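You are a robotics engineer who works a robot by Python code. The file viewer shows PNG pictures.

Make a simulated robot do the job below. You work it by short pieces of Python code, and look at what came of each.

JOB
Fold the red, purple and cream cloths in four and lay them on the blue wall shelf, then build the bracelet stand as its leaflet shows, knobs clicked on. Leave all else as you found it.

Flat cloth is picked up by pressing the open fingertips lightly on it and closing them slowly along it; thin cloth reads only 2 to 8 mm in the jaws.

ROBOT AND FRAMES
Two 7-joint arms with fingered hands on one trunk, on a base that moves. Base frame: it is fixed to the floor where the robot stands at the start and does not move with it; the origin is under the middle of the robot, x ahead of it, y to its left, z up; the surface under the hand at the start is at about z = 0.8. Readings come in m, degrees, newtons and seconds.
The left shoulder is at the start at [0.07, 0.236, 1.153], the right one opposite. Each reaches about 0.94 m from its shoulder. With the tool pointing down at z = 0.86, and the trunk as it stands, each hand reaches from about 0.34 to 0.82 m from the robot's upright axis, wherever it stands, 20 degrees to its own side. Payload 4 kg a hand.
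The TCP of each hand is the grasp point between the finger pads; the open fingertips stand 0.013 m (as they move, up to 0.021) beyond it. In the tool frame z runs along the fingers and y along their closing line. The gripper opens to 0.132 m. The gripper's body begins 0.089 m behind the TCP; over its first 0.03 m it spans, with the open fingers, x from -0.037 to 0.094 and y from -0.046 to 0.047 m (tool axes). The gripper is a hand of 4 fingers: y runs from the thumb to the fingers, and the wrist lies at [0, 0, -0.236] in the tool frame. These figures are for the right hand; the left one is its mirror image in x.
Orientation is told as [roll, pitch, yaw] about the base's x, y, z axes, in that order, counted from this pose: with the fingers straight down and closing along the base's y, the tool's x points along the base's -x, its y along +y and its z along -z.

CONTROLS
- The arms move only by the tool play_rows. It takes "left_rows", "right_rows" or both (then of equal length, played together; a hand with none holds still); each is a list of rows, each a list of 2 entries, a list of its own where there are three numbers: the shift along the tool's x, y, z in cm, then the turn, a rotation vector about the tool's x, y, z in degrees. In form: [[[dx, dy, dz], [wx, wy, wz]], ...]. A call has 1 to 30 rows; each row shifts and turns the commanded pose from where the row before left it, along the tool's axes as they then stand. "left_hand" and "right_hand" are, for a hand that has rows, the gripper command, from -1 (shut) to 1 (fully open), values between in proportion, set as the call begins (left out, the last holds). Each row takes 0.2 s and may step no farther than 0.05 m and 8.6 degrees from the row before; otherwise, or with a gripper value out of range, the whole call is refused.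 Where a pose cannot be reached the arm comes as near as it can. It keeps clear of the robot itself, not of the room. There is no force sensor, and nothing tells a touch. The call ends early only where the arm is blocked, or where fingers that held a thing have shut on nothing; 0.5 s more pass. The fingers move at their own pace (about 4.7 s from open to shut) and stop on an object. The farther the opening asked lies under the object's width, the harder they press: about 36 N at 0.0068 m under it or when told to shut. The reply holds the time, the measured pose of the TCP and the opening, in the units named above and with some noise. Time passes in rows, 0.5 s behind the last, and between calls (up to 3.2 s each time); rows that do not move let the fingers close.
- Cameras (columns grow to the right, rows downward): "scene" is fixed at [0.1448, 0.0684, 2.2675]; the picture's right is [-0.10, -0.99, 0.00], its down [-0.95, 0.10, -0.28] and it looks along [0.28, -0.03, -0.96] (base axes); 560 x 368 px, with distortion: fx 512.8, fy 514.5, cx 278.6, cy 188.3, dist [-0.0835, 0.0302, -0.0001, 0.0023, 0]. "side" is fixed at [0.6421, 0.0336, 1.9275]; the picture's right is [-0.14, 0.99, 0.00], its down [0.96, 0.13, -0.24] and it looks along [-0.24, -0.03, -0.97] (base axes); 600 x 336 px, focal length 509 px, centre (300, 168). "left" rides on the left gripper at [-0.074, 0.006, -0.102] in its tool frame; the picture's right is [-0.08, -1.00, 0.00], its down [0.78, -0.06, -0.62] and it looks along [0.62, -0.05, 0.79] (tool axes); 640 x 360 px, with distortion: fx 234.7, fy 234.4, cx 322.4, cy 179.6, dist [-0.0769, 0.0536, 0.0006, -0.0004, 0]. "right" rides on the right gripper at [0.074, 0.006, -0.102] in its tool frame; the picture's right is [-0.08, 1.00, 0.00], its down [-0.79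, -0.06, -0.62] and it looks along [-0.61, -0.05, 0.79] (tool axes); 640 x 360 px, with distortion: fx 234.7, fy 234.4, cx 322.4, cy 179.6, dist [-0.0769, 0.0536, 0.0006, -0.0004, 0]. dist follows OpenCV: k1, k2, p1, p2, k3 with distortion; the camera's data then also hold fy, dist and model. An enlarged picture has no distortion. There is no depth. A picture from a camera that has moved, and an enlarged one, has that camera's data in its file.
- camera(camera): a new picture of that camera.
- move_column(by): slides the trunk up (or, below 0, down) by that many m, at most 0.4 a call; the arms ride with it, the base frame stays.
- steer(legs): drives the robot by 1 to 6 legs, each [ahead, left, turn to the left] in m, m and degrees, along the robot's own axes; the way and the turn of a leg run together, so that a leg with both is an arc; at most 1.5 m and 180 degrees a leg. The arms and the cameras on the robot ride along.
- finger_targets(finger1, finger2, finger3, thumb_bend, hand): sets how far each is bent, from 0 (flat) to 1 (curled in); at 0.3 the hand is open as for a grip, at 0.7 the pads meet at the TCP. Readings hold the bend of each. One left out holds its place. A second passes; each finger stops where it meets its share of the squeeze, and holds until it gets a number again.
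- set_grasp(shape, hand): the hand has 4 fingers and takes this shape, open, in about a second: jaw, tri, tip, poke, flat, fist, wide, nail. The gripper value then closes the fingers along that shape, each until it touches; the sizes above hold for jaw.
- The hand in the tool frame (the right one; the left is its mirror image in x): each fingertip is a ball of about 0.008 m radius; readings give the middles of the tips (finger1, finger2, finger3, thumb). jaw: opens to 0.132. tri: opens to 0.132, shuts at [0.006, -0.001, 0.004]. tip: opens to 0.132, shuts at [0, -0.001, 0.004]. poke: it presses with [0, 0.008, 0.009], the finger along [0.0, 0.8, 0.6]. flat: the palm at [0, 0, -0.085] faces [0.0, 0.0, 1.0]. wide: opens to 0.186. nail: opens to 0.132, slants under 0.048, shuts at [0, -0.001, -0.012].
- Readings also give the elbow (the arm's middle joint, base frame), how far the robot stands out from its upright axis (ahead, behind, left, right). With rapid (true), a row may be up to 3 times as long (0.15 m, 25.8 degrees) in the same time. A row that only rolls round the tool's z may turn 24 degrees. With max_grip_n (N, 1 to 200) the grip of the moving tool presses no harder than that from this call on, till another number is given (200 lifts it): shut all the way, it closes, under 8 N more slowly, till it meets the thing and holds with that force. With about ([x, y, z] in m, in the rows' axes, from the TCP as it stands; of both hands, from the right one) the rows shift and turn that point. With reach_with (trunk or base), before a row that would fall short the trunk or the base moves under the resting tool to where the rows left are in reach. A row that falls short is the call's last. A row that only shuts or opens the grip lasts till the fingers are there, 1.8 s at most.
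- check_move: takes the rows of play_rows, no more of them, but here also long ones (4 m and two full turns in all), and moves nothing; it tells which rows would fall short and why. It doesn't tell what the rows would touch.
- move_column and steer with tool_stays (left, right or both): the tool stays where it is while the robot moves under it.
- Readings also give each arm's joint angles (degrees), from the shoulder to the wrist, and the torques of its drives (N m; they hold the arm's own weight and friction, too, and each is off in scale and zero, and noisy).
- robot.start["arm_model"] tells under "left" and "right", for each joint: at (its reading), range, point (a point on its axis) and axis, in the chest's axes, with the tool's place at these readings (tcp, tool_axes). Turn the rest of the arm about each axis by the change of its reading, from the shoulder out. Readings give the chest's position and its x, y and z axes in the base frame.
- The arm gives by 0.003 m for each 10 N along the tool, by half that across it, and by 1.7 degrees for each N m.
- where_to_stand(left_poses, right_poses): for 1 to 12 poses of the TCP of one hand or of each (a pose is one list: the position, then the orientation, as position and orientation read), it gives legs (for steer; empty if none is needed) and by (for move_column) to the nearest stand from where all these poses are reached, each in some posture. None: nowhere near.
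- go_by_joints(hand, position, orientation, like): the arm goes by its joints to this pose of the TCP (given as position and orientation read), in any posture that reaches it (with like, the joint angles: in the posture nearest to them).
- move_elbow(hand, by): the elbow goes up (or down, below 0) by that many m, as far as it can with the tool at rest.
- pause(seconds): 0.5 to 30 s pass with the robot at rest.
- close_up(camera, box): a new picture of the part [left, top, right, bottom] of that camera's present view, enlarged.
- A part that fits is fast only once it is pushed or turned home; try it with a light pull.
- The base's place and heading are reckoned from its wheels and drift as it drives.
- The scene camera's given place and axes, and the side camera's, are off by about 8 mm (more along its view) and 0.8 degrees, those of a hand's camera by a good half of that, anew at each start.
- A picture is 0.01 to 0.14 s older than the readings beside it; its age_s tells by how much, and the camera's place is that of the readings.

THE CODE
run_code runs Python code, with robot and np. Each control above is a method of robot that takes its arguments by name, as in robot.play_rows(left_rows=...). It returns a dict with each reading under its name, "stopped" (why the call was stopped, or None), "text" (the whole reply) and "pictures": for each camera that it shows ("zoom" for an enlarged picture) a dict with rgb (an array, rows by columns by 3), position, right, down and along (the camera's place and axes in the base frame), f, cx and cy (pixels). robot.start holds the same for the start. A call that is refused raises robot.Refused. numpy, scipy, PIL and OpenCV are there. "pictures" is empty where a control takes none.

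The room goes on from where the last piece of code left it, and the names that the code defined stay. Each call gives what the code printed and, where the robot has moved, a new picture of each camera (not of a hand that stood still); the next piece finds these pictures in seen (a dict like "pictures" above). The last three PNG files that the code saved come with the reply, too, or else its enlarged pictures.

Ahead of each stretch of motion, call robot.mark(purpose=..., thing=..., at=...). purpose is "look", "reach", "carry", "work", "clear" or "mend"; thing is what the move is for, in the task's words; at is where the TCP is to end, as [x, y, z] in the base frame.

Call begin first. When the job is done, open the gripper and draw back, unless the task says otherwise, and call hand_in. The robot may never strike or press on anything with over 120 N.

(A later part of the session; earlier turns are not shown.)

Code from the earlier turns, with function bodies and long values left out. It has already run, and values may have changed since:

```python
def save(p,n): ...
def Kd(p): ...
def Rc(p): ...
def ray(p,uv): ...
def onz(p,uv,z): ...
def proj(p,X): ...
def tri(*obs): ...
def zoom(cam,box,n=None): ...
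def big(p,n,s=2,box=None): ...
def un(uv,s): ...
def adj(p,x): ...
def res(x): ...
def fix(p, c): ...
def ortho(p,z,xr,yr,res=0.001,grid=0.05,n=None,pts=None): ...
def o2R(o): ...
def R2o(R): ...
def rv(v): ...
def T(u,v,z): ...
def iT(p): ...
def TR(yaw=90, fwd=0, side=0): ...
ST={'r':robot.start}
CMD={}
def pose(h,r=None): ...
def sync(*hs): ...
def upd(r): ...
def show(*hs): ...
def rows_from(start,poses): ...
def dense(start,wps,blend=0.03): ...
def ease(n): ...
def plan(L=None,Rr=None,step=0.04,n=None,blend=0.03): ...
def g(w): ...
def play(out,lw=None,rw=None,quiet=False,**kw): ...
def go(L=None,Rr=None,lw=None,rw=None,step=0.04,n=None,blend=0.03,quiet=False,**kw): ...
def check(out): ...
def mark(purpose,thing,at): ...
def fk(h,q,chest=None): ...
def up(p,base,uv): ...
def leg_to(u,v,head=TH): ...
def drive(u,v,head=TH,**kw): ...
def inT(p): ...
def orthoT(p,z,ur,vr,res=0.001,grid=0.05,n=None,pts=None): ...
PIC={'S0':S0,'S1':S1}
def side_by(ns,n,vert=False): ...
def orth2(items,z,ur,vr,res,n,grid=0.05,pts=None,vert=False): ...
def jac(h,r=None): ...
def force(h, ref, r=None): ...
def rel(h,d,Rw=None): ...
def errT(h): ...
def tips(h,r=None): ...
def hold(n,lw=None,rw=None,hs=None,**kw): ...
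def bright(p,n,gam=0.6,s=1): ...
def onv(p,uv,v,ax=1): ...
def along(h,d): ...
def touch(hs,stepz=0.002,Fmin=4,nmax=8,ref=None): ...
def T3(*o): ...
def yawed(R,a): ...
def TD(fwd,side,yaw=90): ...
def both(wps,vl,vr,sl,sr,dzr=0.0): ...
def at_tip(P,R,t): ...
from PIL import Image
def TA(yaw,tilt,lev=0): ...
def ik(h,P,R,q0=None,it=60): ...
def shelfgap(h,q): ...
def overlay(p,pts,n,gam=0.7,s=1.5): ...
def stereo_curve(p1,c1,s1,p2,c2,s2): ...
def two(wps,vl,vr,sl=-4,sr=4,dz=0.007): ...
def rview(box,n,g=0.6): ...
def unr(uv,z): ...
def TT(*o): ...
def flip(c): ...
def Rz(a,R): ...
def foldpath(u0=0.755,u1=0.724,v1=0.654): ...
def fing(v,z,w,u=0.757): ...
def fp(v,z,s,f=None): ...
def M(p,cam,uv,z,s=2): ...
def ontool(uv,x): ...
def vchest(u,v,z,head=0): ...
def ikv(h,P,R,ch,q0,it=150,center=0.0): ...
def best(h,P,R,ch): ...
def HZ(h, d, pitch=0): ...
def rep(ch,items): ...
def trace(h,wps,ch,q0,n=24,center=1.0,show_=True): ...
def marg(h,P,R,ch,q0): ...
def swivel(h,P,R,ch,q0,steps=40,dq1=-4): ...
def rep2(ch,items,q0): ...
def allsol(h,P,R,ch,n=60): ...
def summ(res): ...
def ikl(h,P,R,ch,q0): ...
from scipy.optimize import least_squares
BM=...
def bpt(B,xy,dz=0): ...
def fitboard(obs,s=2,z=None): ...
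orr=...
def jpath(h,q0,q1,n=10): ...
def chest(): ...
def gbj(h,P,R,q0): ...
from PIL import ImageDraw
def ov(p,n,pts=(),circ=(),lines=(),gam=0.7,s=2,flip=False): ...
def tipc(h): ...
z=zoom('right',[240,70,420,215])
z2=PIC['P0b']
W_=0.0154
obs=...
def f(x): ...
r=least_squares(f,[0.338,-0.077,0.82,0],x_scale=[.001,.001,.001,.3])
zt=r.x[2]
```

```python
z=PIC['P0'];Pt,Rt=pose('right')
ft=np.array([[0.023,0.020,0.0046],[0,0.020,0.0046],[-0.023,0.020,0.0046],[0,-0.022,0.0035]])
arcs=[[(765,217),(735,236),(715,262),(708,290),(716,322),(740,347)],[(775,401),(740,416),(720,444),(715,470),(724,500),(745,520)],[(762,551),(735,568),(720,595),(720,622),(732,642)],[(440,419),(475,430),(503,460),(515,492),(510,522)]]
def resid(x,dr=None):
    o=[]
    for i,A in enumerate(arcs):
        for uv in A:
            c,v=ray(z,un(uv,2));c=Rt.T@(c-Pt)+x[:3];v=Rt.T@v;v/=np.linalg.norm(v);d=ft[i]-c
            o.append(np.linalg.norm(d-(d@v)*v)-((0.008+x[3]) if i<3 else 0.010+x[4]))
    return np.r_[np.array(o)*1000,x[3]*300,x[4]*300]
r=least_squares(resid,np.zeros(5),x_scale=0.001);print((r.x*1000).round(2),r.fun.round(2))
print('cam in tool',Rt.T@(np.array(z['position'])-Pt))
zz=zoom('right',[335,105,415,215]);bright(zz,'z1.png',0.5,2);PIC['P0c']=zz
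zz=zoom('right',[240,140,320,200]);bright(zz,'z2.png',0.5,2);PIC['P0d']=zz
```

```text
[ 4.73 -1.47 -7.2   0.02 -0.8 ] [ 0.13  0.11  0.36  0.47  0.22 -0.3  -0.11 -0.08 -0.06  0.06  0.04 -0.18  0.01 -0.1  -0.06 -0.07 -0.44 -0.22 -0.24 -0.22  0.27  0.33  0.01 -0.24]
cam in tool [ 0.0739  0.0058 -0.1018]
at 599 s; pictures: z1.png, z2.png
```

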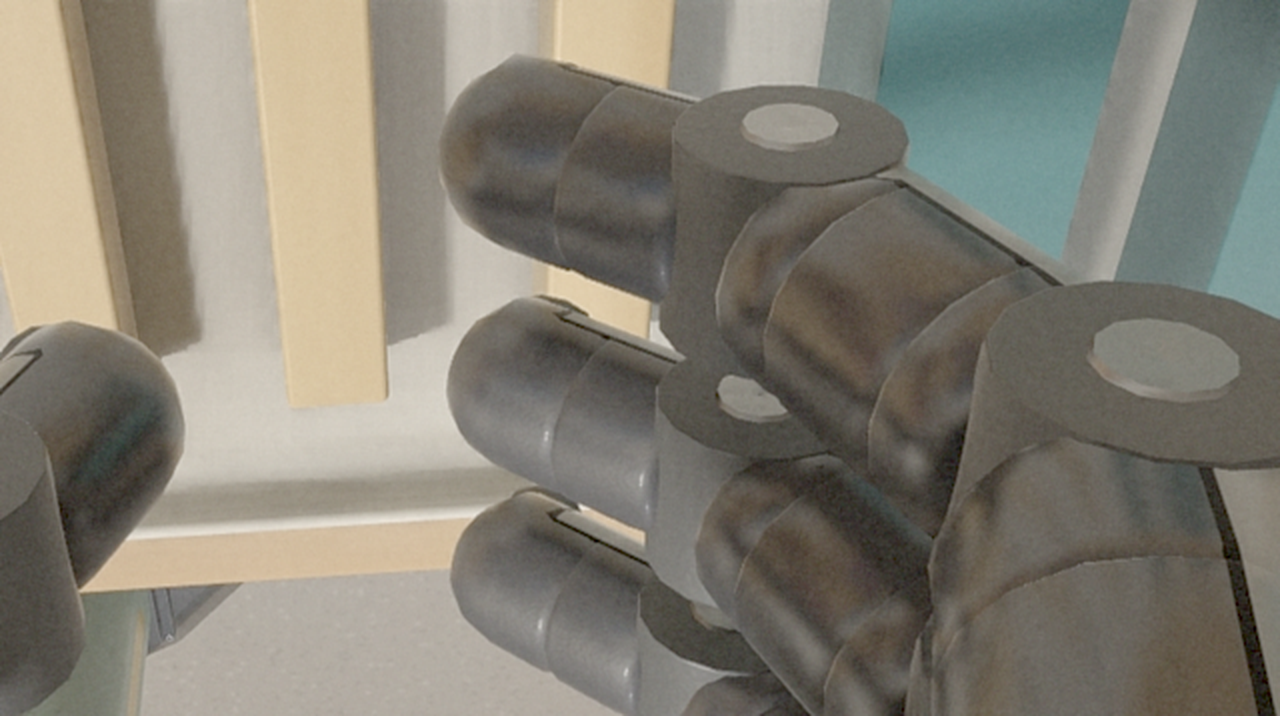

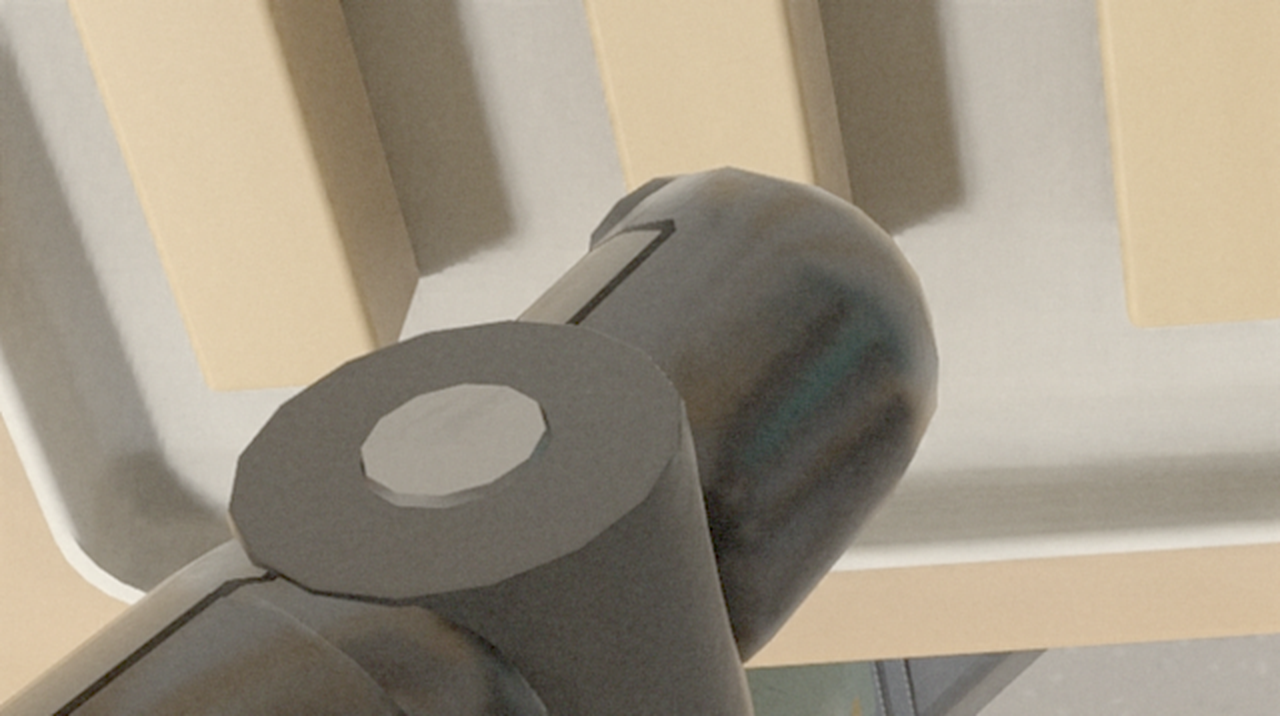

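```python
_off=Rc(z).T@(Rt@r.x[:3]);OFFC={'right':_off}
def hc(p,h='right'):
    q=dict(p);q['position']=np.array(p['position'])+Rc(p)@OFFC[h];return q
Rk=TR(180,0,0)
mark('reach','long post',T(0.456,-0.0786,0.819))
o=plan(None,[(T(0.445,-0.0786,0.875),Rk),(T(0.456,-0.0786,0.842),Rk)],step=0.025);c=check(o)
if c.startswith('every'):
    play(o,rw=0.020)
    z=hc(zoom('right',[230,10,430,200]));PIC['P1z']=z
    def postlines(x,L=0.1592,zt=None):
        return [([bpt(x,xy) for xy in [(0,W_/2),(L,W_/2),(L,-W_/2),(0,-W_/2),(0,W_/2)]],'blue')]
    ov(z,'z1.png',circ=tipc('right'),lines=postlines([0.3314,-0.0796,0.8188,0.11]),gam=0.7)
```

```text
every row is in reach
right fingertips at the last pose, as now bent (base frame): [[0.487, -0.04, 0.837], [0.465, -0.042, 0.837], [0.442, -0.045, 0.837], [0.459, -0.001, 0.839]]
right t=600.5 uvz [ 0.4557 -0.0783  0.842 ] err mm [-0.3  0.3  0. ] deg [-0.   0.1 -0.1] w 0.0192 q [10.8, 0.5, 2.8, 79.5, 6.0, -90.3, 81.2] elb [ 0.0951 -0.054   1.1092]
at 601 s; pictures: scene, right, side, z1.png
```

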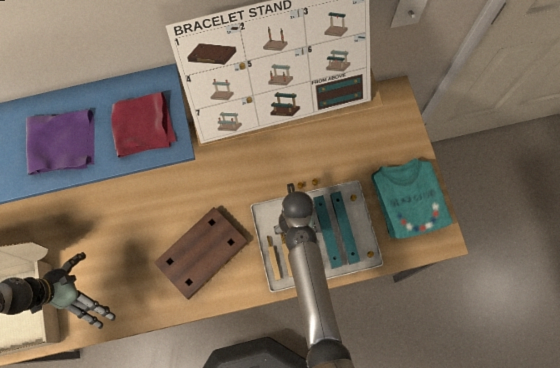

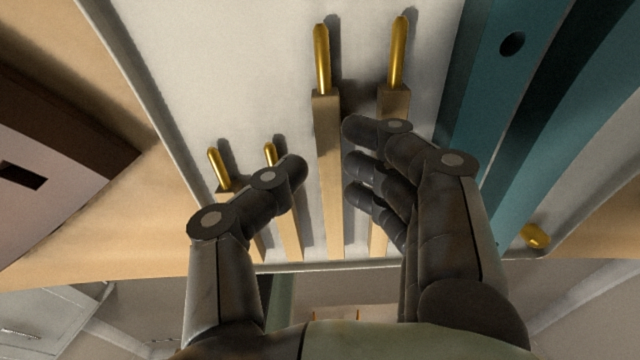

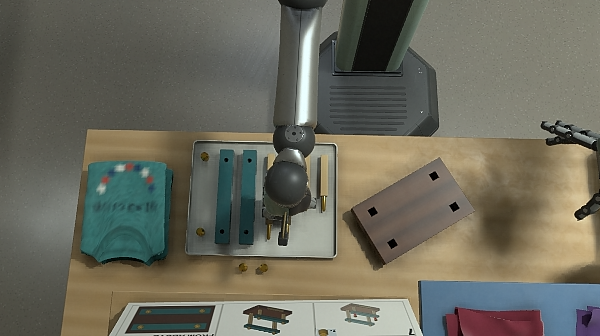

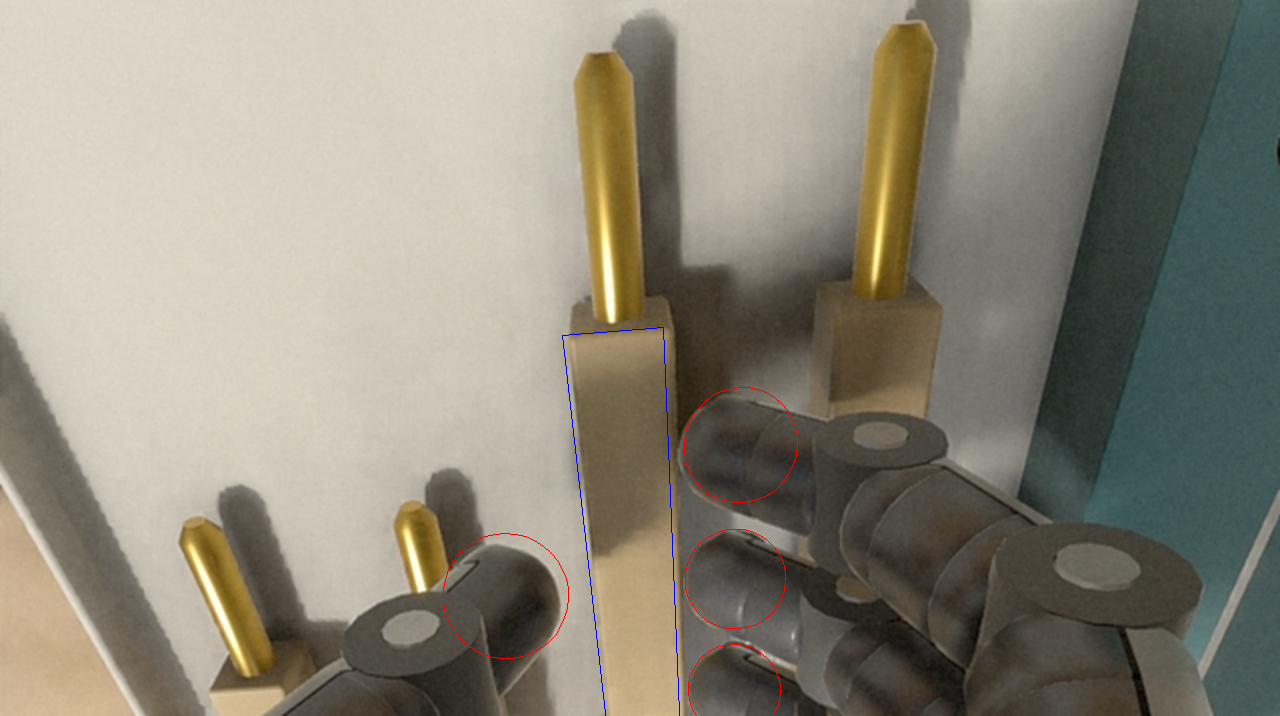

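```python
ref=ST['r']
go(None,[(T(0.456,-0.0800,0.832),Rk),(T(0.456,-0.0800,0.819),Rk)],n=4,blend=0.005)
print('F',force('right',ref))
hold(3,rw=0,max_grip_n=30)
print('F',force('right',ref),ST['r']['right_fingertips'],ST['r']['right_bend'])
z=hc(zoom('right',[230,10,430,200]));ov(z,'z1.png',circ=tipc('right'),lines=postlines([0.3314,-0.0807,0.8188,0.11]),gam=0.7)
```

```text
right t=601.8 uvz [ 0.4562 -0.0803  0.8201] err mm [ 0.2 -0.3  1.1] deg [-0.   0.1 -0.1] w 0.0192 q [11.4, 0.2, 3.4, 75.2, 5.9, -86.5, 80.8] elb [ 0.0996 -0.0524  1.11  ]
F [ 0.1922 -0.0591  2.256 ]
right t=603.1 uvz [ 0.4556 -0.0802  0.8192] err mm [-0.4 -0.2  0.2] deg [-0.   0.1 -0.1] w 0.0127 q [11.3, 0.2, 3.5, 75.2, 5.9, -86.5, 80.7] elb [ 0.0983 -0.0526  1.11  ]
F [0.1265 0.183  0.0755] [[0.0227, 0.013, 0.0048], [-0.0002, 0.0134, 0.0046], [-0.0231, 0.0137, 0.005], [0.0, -0.0145, 0.0032]] [0.67, 0.67, 0.67, 0.66]
at 603 s; pictures: scene, right, side, z1.png
```

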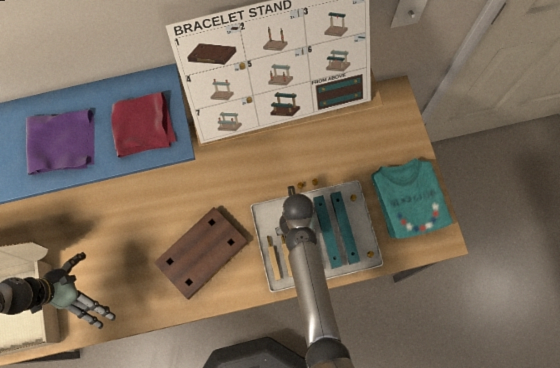

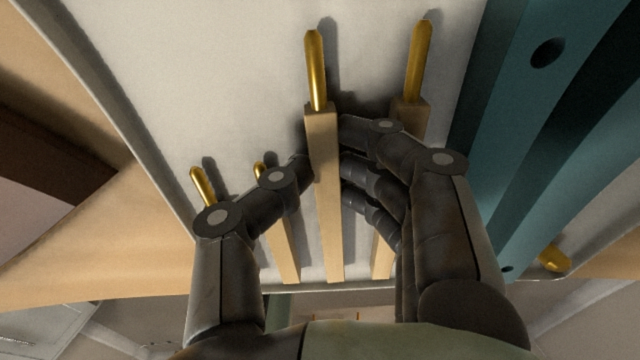

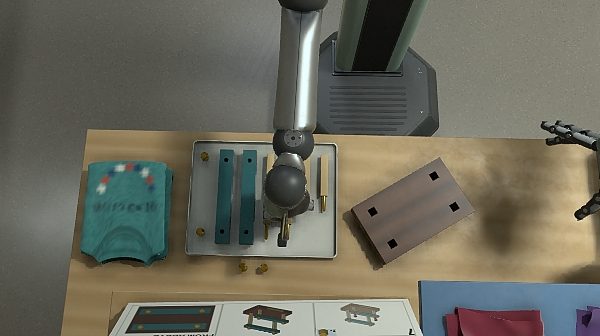

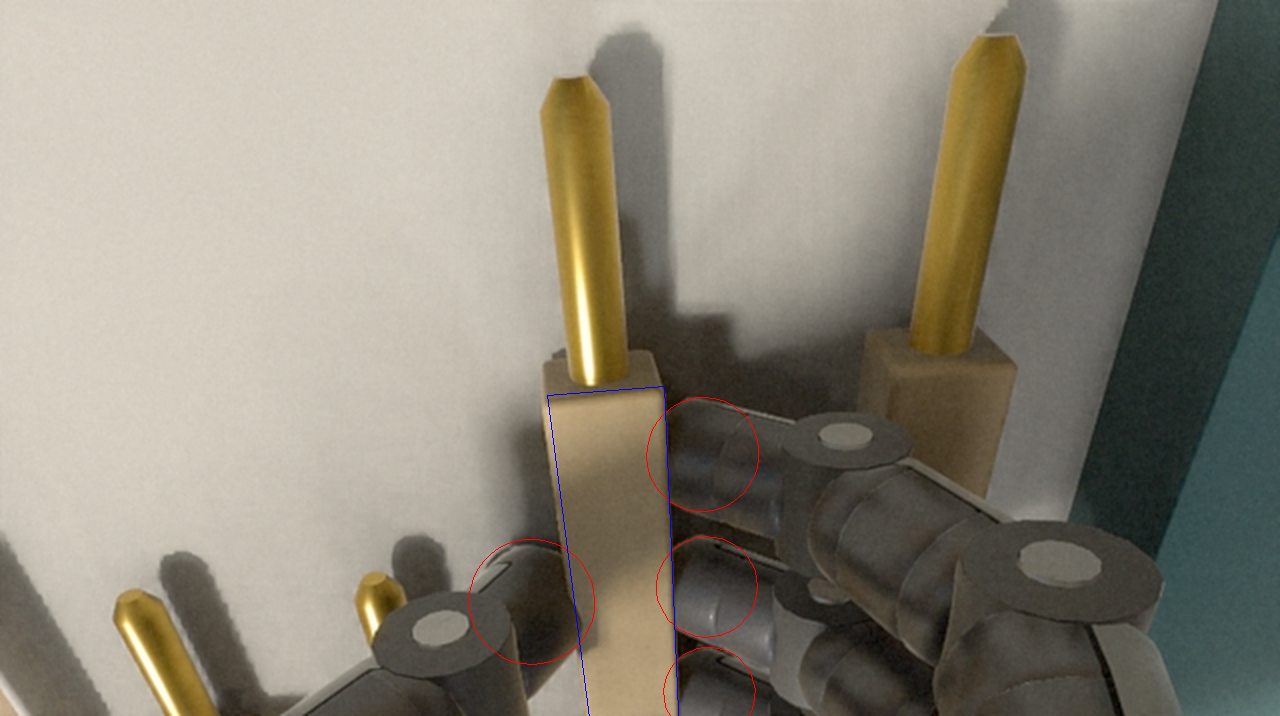

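```python
zr=hc(PIC['N0r']);B0=fitboard([(zr,k,uv) for _,k,uv in orr])
foot=np.array([-0.125,0.0,0.008])
Rh=HZ('right',30.5)
def atfoot(P,R,ft=None): return at_tip(P,R,foot if ft is None else ft)
tgt=atfoot((0.533,0.145,0.853),Rh)
W=[(T(0.456,-0.08,0.87),Rk),(T(0.48,0.0,0.965),HZ('right',14,45)),tgt]
o=plan(None,W,step=0.04,blend=0.04);c=check(o);print(len(o['right']),[round(iT(p+R@foot)[2],3) for p,R in o['right']])
```

```text
board [ 0.4653  0.199   0.8291 30.3689] rms px 0.56 {'FL': [0.4592, 0.2884], 'FR': [0.5403, 0.15], 'NL': [0.3902, 0.248], 'NR': [0.4713, 0.1096]}
every row is in reach
right fingertips at the last pose, as now bent (base frame): [[0.517, 0.197, 1.001], [0.517, 0.196, 0.978], [0.517, 0.196, 0.955], [0.499, 0.217, 0.978]]
17 [np.float64(0.825), np.float64(0.853), np.float64(0.862), np.float64(0.862), np.float64(0.862), np.float64(0.863), np.float64(0.865), np.float64(0.867), np.float64(0.869), np.float64(0.864), np.float64(0.859), np.float64(0.855), np.float64(0.852), np.float64(0.851), np.float64(0.851), np.float64(0.852), np.float64(0.853)]
at 603 s; pictures: scene, side
```

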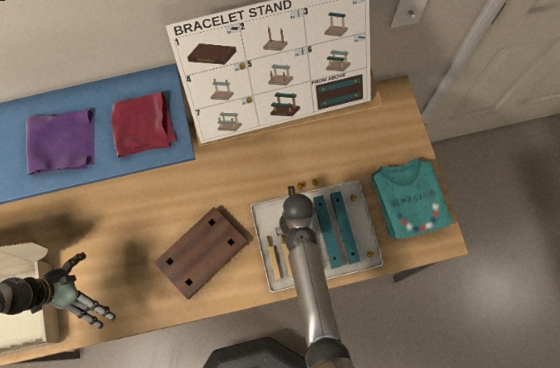

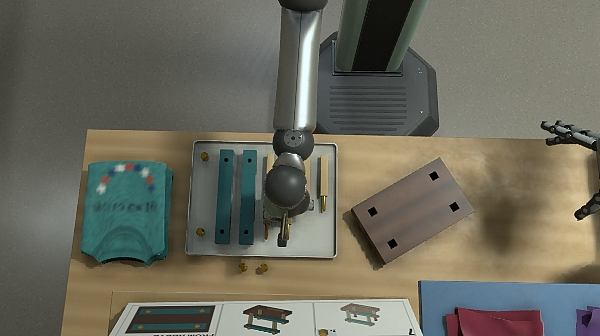

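```python
mark('carry','long post',atfoot((0.533,0.145,0.812),Rh)[0])
W=[(T(0.456,-0.08,0.87),Rk),(T(0.48,0.0,0.975),HZ('right',14,45)),tgt]
go(None,W,step=0.04,blend=0.04)
def box_at(cam,X,half):
    p=robot.camera(camera=cam)['pictures'][cam];a=proj(p,T(*X));H,Wd=p['rgb'].shape[:2]
    hw=half;hh=half*H/Wd;x=np.clip(a[0],hw,Wd-hw);y=np.clip(a[1],hh,H-hh)
    return [x-hw,y-hh,x+hw,y+hh]
def zat(cam,X,half=54):
    z=zoom(cam,box_at(cam,X,half))
    return hc(z,cam) if cam in OFFC else (fix(z,cam) if cam in('side','scene') else z)
X=(0.535,0.147,0.845)
V={c:zat(c,X) for c in('right','left','side')}
bright(V['right'],'z1.png',0.7,2);ov(V['left'],'z2.png',flip=False);bright(V['side'],'z3.png',0.7,2)
```

```text
right t=607.6 uvz [0.5265 0.1402 0.9779] err mm [ 0.4 -0.8 -0.1] deg [-0.2 -0.1 -0.2] w 0.0127 q [-6.4, -3.8, 0.1, 81.2, -31.5, 11.2, 78.7] elb [-0.0073 -0.0262  1.0971]
at 608 s; pictures: scene, right, side, z1.png, z2.png, z3.png
```

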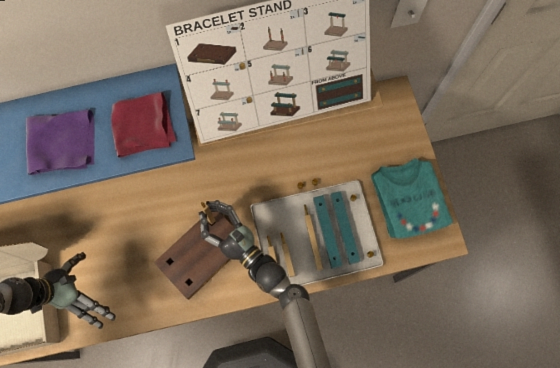

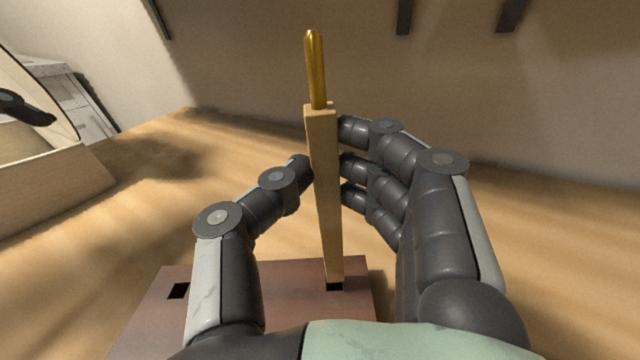

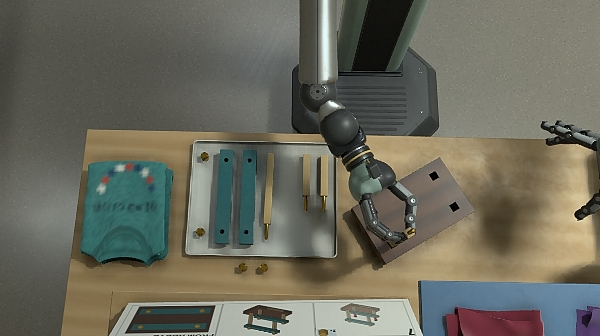

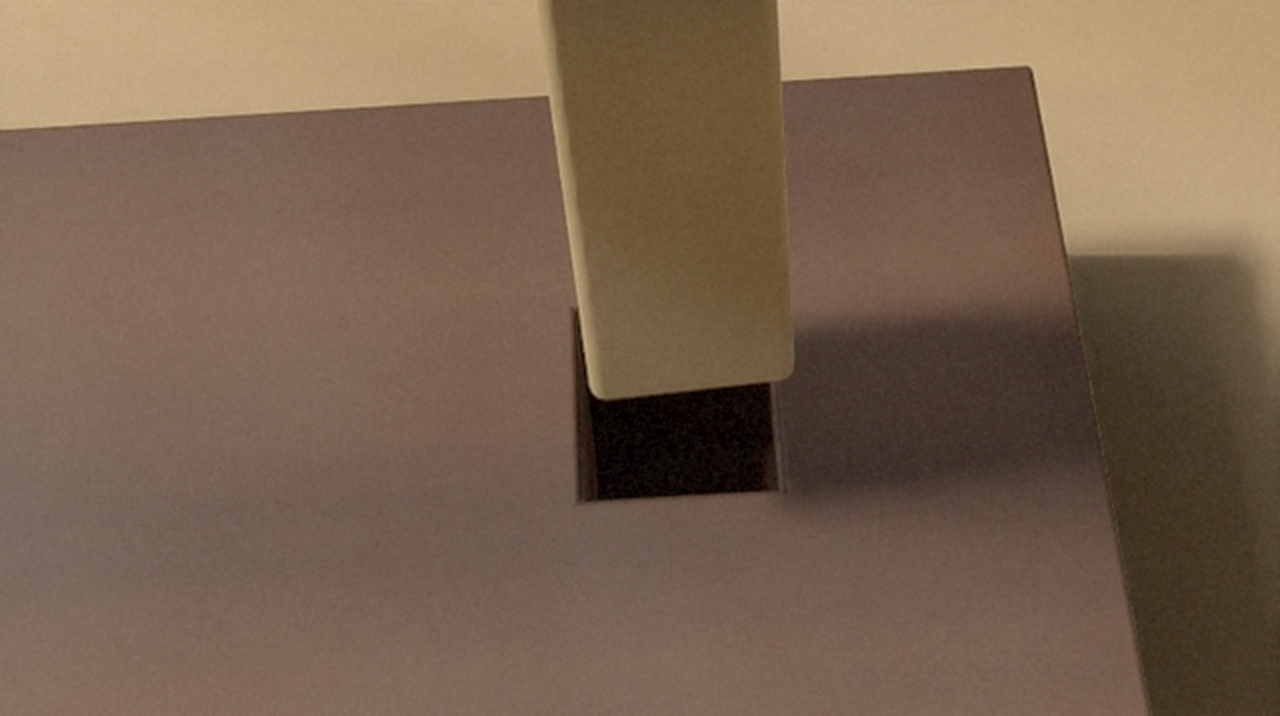

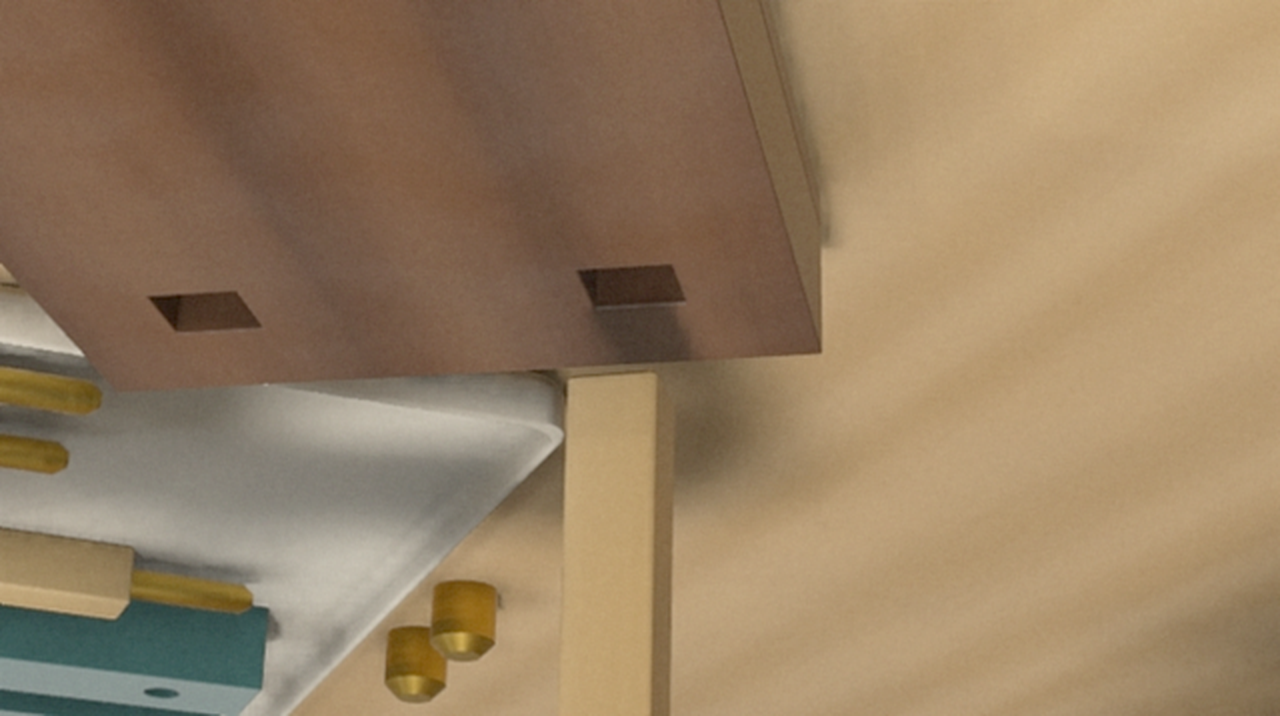

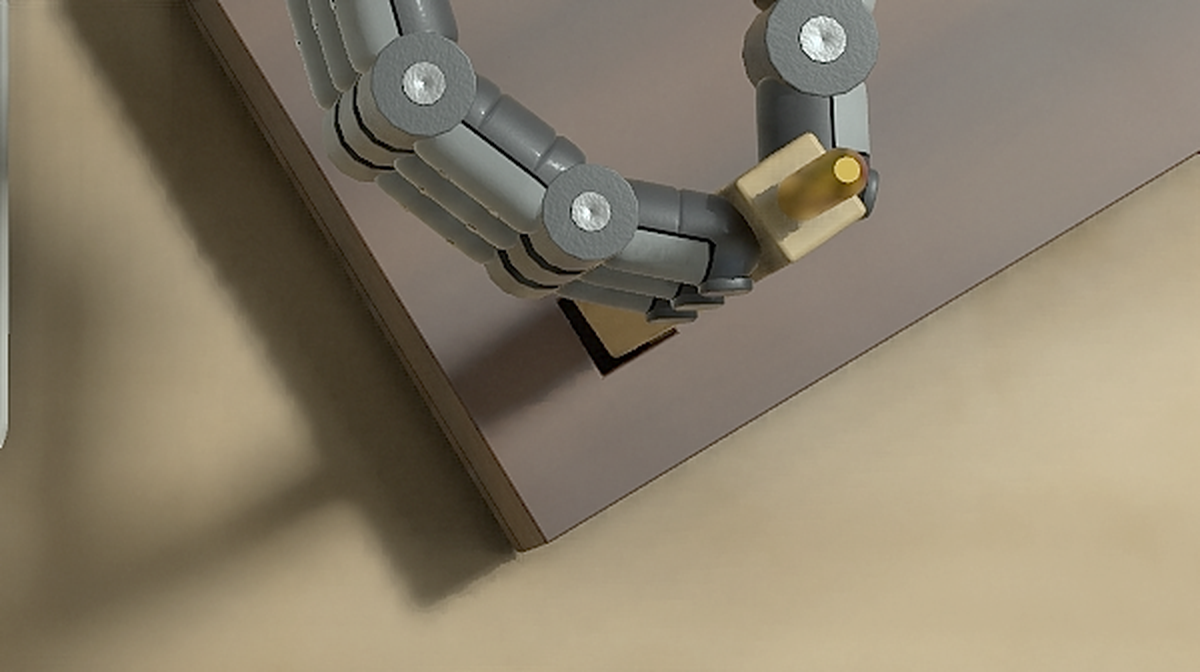

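```python
HH=0.0086;PH=0.0077
def hcor(k,sa,sb): return (BM[k][0]+sa*HH,BM[k][1]+sb*HH)
def toB(B,X): return rv([0,0,-B[3]])@(np.array(X)-np.array(B[:3]))
def fitfoot(cams,k,x0=(0,0,0.02,0)):
    # cams: list of (pic,B,[(sa,sb,uv),...]); foot corners relative to hole k
    def f(x):
        o=[]
        for p,B,L in cams:
            for sa,sb,uv in L:
                c=np.array(BM[k])+x[:2]+rv([0,0,x[3]])[:2,:2]@np.array([sa*PH,sb*PH])
                X=T(*bpt(B,c,x[2]));D=np.linalg.norm(X-p['position'])
                o+=list((proj(p,X)-un(uv,2))*D/p['f']*1000)
        return np.array(o)
    r=least_squares(f,np.array(x0,float),x_scale=[.001,.001,.001,1]);print('foot a,b,z mm',(r.x[:3]*1000).round(2),'yaw',r.x[3].round(1),'res mm',r.fun.round(2));return r.x
pr,pl,ps=V['right'],V['left'],V['side']
Br=fitboard([(pr,hcor('FR',-1,1),(577,504)),(pr,hcor('FR',-1,-1),(788,492)),(pr,hcor('FR',1,1),(570,307)),(pr,'cFR',(1031,67))])
Bl=fitboard([(pl,hcor('FR',-1,1),(578,270)),(pl,hcor('FR',1,1),(672,264)),(pl,hcor('FR',1,-1),(686,301)),(pl,hcor('FR',-1,-1),(594,307)),(pl,hcor('NR',-1,1),(149,296)),(pl,hcor('NR',1,1),(238,291)),(pl,hcor('NR',1,-1),(262,326)),(pl,hcor('NR',-1,-1),(174,331)),(pl,'cFR',(821,352)),(pl,'cNR',(113,391))])
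Bs=fitboard([(ps,hcor('FR',1,-1),(603,377)),(ps,hcor('FR',-1,-1),(557,300)),(ps,hcor('FR',1,1),(679,331)),(ps,'cFR',(547,543))],z=0.833)
x=fitfoot([(pr,Br,[(-1,1,(592,401)),(-1,-1,(795,379))]),(pl,Bl,[(-1,1,(567,377)),(1,1,(657,372))]),(ps,Bs,[(1,-1,(616,361))])],'FR')
p,R=pose('right');print('told foot in board',(toB(Br,iT(p+R@foot))-np.r_[BM['FR'],0])*1000)
```

```text
board [ 0.4562  0.1924  0.8365 31.5127] rms px 0.29 {'FL': [0.4484, 0.2817], 'FR': [0.5323, 0.145], 'NL': [0.3802, 0.2399], 'NR': [0.4641, 0.1032]}
board [ 0.4582  0.1947  0.8301 30.2334] rms px 0.97 {'FL': [0.4524, 0.2841], 'FR': [0.5331, 0.1455], 'NL': [0.3833, 0.2438], 'NR': [0.464, 0.1053]}
board [ 0.4557  0.2027  0.833  31.2393] rms px 0.58 {'FL': [0.4483, 0.292], 'FR': [0.5315, 0.1549], 'NL': [0.3799, 0.2506], 'NR': [0.4631, 0.1134]}
foot a,b,z mm [-1.88 -1.4  19.5 ] yaw 2.9 res mm [ 0.31 -0.37 -0.08 -0.31  0.32 -0.11 -0.34 -0.3  -0.23 -0.66]
told foot in board [ 0.6108 -1.6852 16.4479]
at 608 s; pictures: none, as the robot has not moved
```

```python
print(pose('right'), CMD['right'])
print(Br,Bl,Bs)
print(BM)
```

```text
(array([0.5055, 0.2033, 0.9779]), array([[-0.0023,  0.606 ,  0.7955],
       [ 0.0026, -0.7955,  0.606 ],
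       [ 1.    ,  0.0035,  0.0002]])) (array([0.505, 0.204, 0.978]), array([[ 0.    ,  0.6088,  0.7934],
       [ 0.    , -0.7934,  0.6088],
       [ 1.    , -0.    , -0.    ]]))
[ 0.4562  0.1924  0.8365 31.5127] [ 0.4582  0.1947  0.8301 30.2334] [ 0.4557  0.2027  0.833  31.2393]
{'NR': (-0.04, -0.0802), 'NL': (-0.04, 0.0802), 'FL': (0.04, 0.0802), 'FR': (0.04, -0.0802), 'cNR': (-0.0696, -0.115), 'cNL': (-0.0696, 0.115), 'cFL': (0.0696, 0.115), 'cFR': (0.0696, -0.115)}
at 608 s; pictures: none, as the robot has not moved
```

```python
X=np.array([0.5325,0.145,0.845])
zr=zat('right',X,40); zl=zat('left',X,40)
bright(zr,'a.png',0.7,2); bright(zl,'b.png',0.7,2)
p=robot.camera(camera='side')['pictures']['side']; bright(p,'c.png',0.8,2)
print(iT(pose('right')[0]), iT(pose('right')[0]+pose('right')[1]@foot))
```

```text
[0.5265 0.1402 0.9779] [0.5337 0.1439 0.8529]
at 608 s; pictures: a.png, b.png, c.png
```

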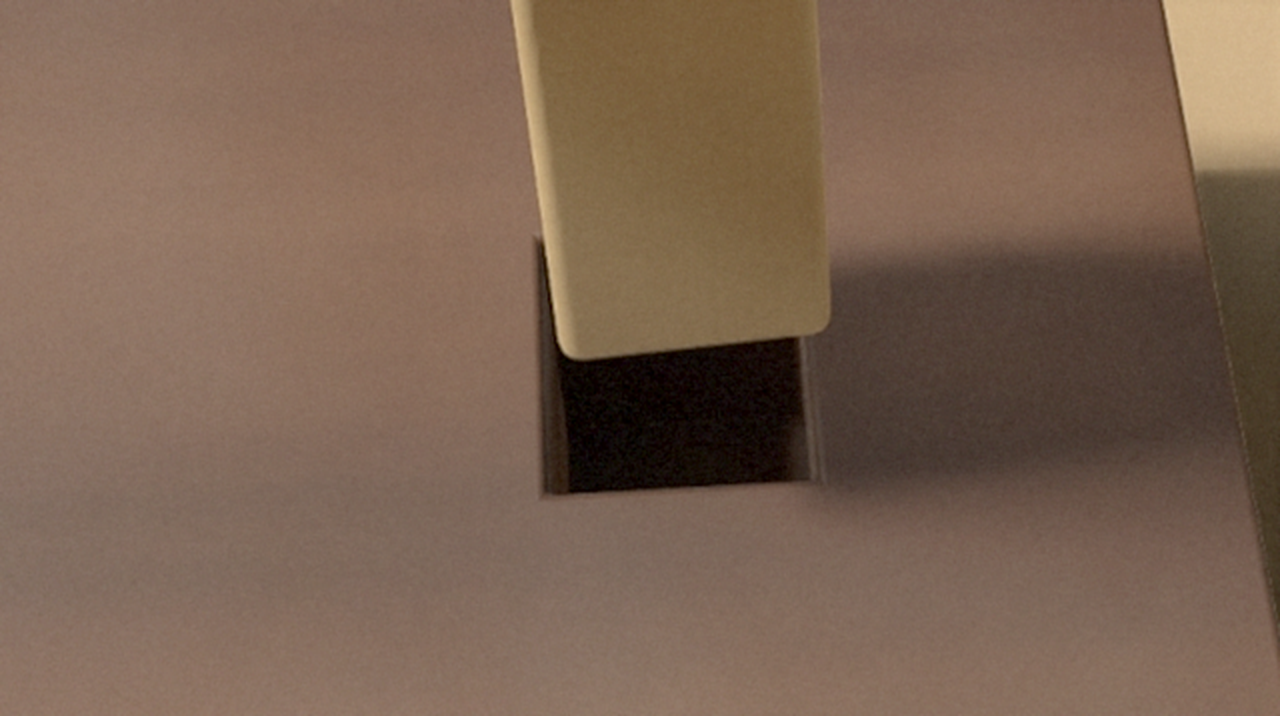

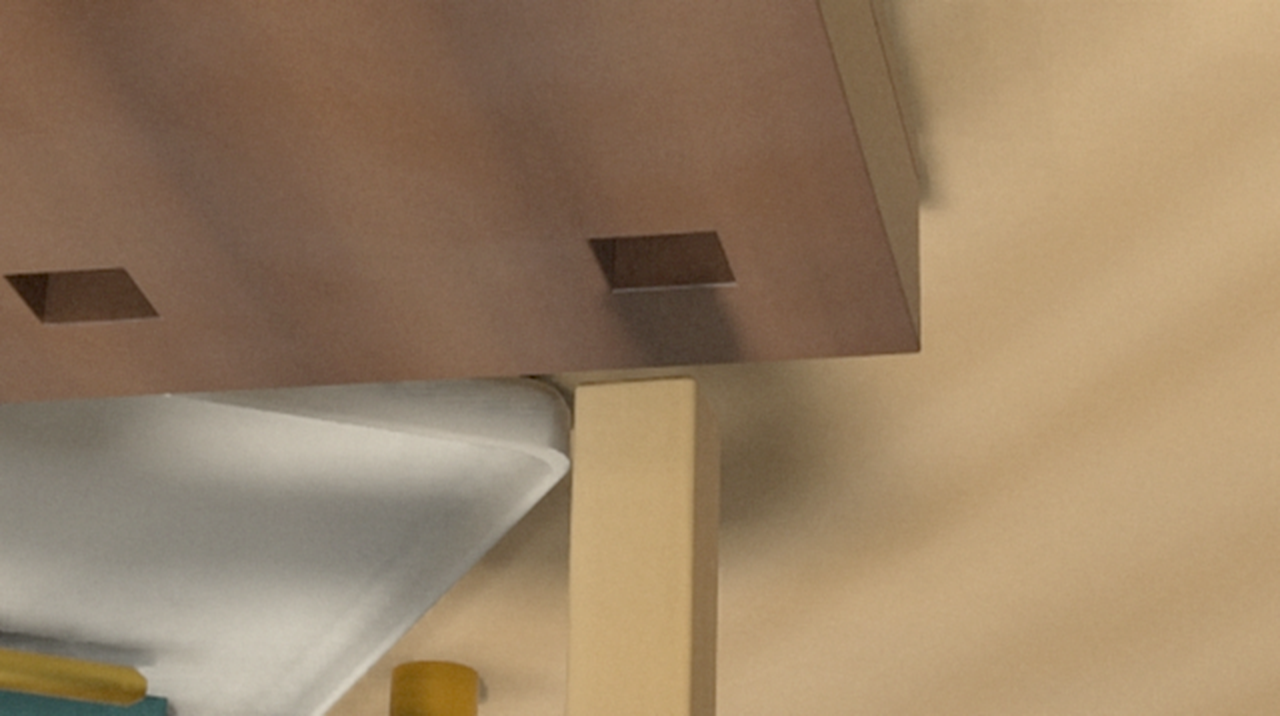

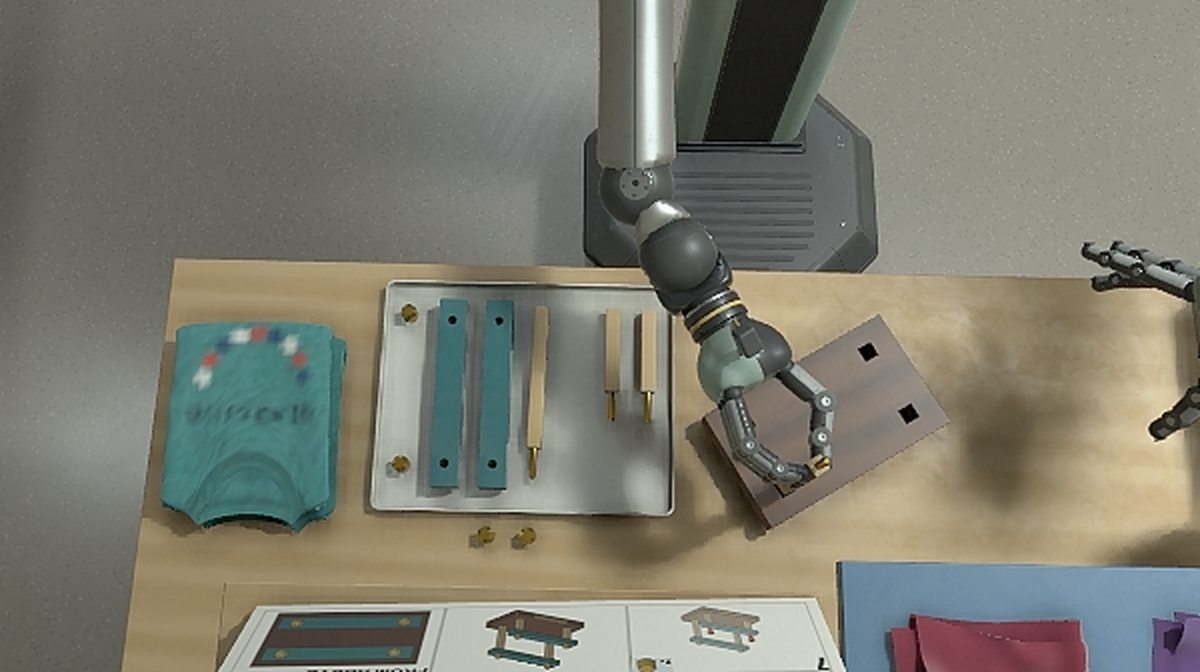

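```python
def footc(): return iT(CMD['right'][0]+CMD['right'][1]@foot)
def ab(a,b,z=0,ang=31.): return rv([0,0,ang])@np.array([a,b,0])+np.array([0,0,z])
f0=footc();print(f0)
Rh=HZ('right',28.0)
f1=f0+ab(0.0019,0.0014,-0.0160)
go(Rr=[atfoot(f1,Rh)],n=3)
X=np.array([0.5325,0.145,0.838])
zr=zat('right',X,30); zl=zat('left',X,30)
bright(zr,'a.png',0.7,2); bright(zl,'b.png',0.7,2)
```

```text
[0.533 0.145 0.853]
right t=608.6 uvz [0.5267 0.1436 0.9621] err mm [-0.1  0.2  0.1] deg [-0.3  0.   0.1] w 0.0127 q [-6.2, -5.3, -0.1, 78.1, -29.3, 13.3, 76.4] elb [-0.0061 -0.0173  1.0982]
at 609 s; pictures: scene, right, side, a.png, b.png
```

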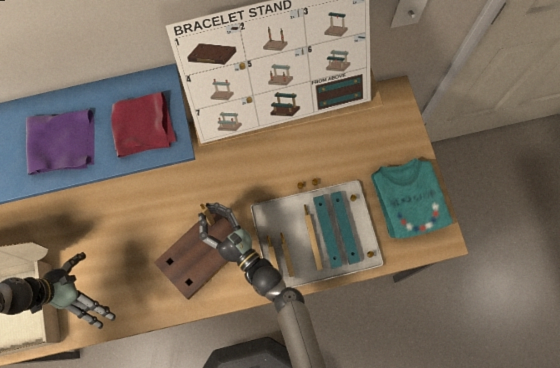

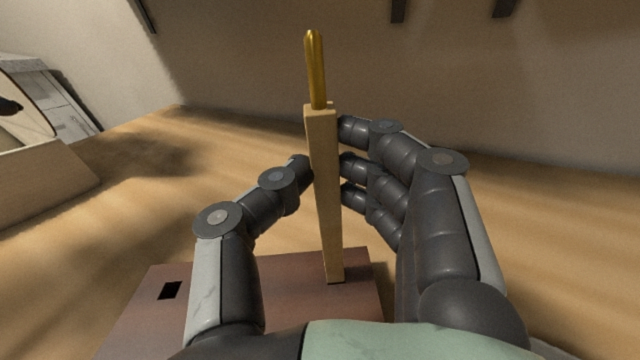

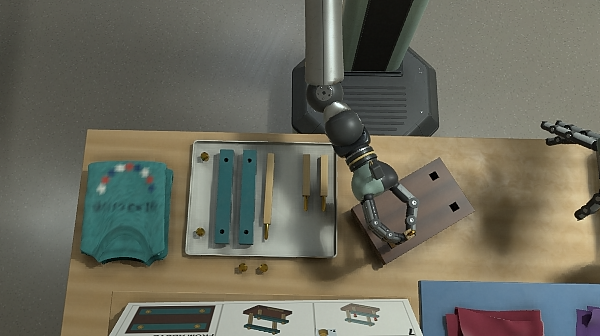

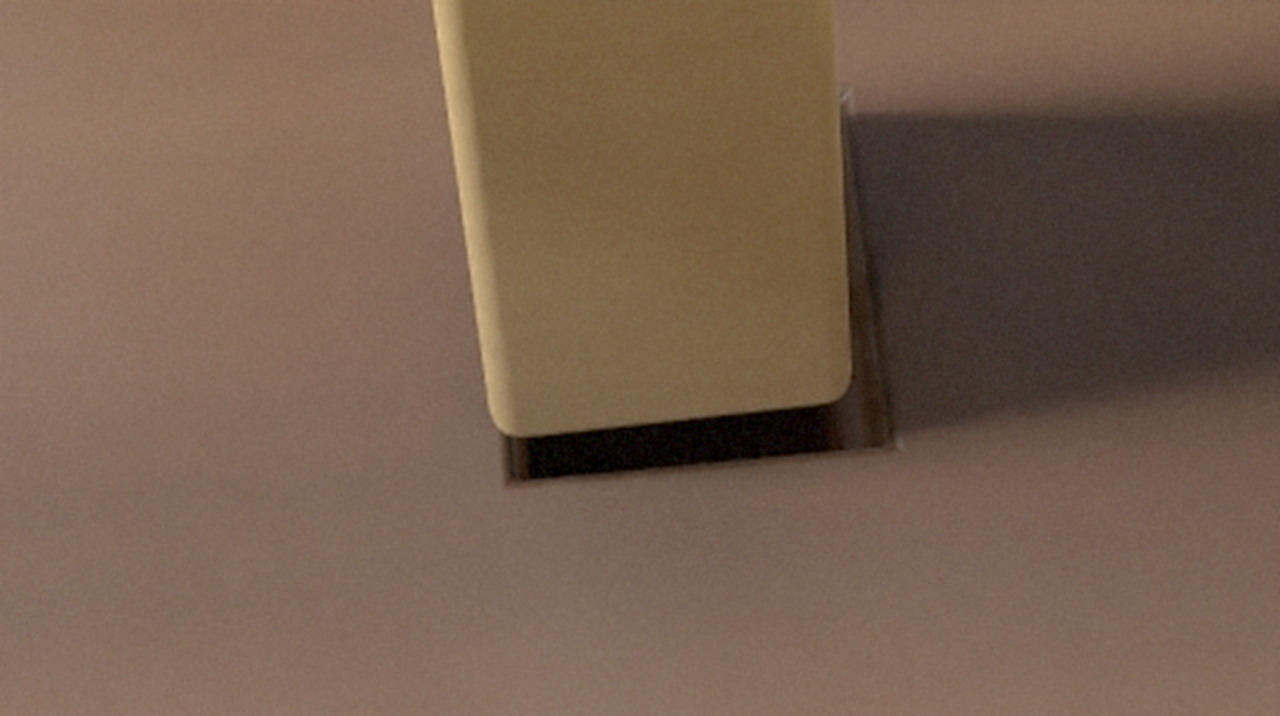

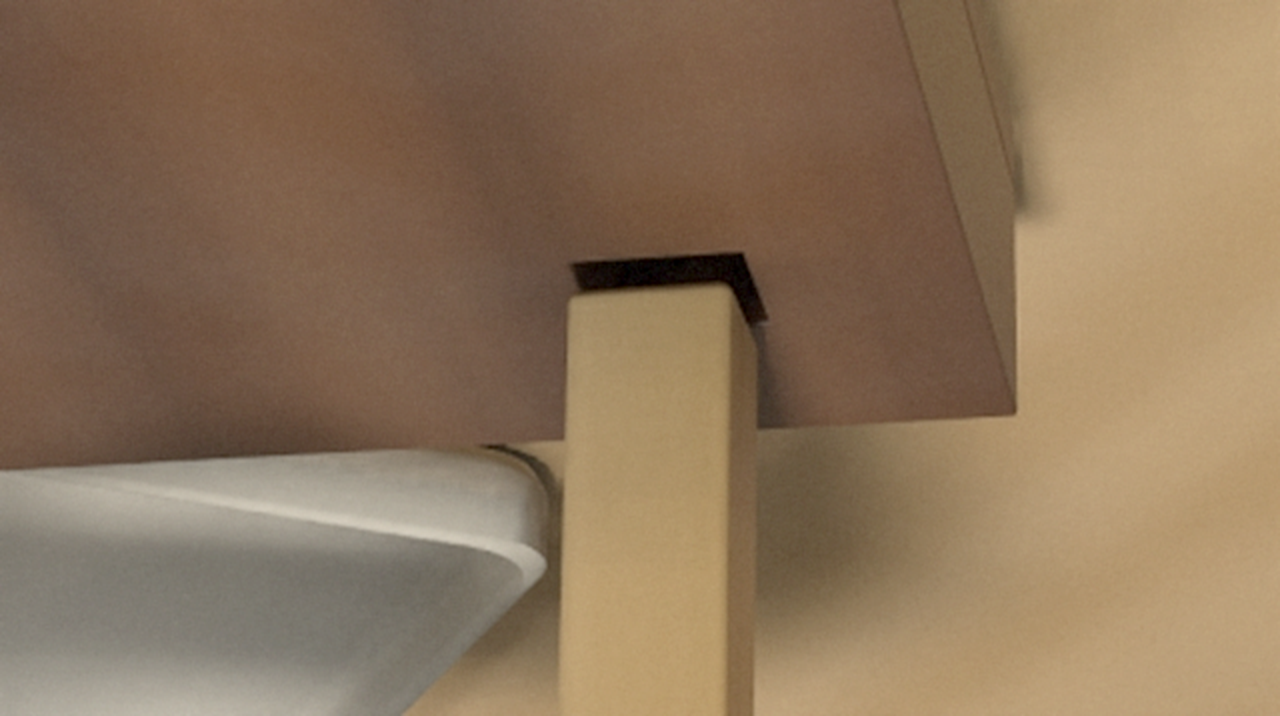

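```python
mark('work','long post',atfoot(footc()+[0,0,-0.025],Rh)[0])
f2=footc()+ab(0.0006,-0.0011,-0.001)
go(Rr=[atfoot(f2,Rh)],n=1)
ref=ST['r']
go(Rr=[atfoot(f2+[0,0,-0.006],Rh)],n=2)
print(force('right',ref).round(1))
zr=zat('right',X,30); zl=zat('left',X,30)
bright(zr,'a.png',0.7,2); bright(zl,'b.png',0.7,2)
```

```text
right t=609.2 uvz [0.528  0.1428 0.9609] err mm [ 0.1  0.  -0.1] deg [-0.3  0.1  0.1] w 0.0127 q [-5.9, -5.2, 0.0, 77.8, -29.3, 13.4, 76.5] elb [-0.005  -0.0173  1.098 ]
right t=609.8 uvz [0.5285 0.1429 0.9551] err mm [0.6 0.1 0.1] deg [-0.3  0.1  0.1] w 0.0127 q [-5.4, -5.1, -0.1, 76.2, -29.3, 14.4, 76.1] elb [-0.0014 -0.019   1.097 ]
[-0.4 -0.2 -0.5]
at 610 s; pictures: scene, right, side, a.png, b.png
```

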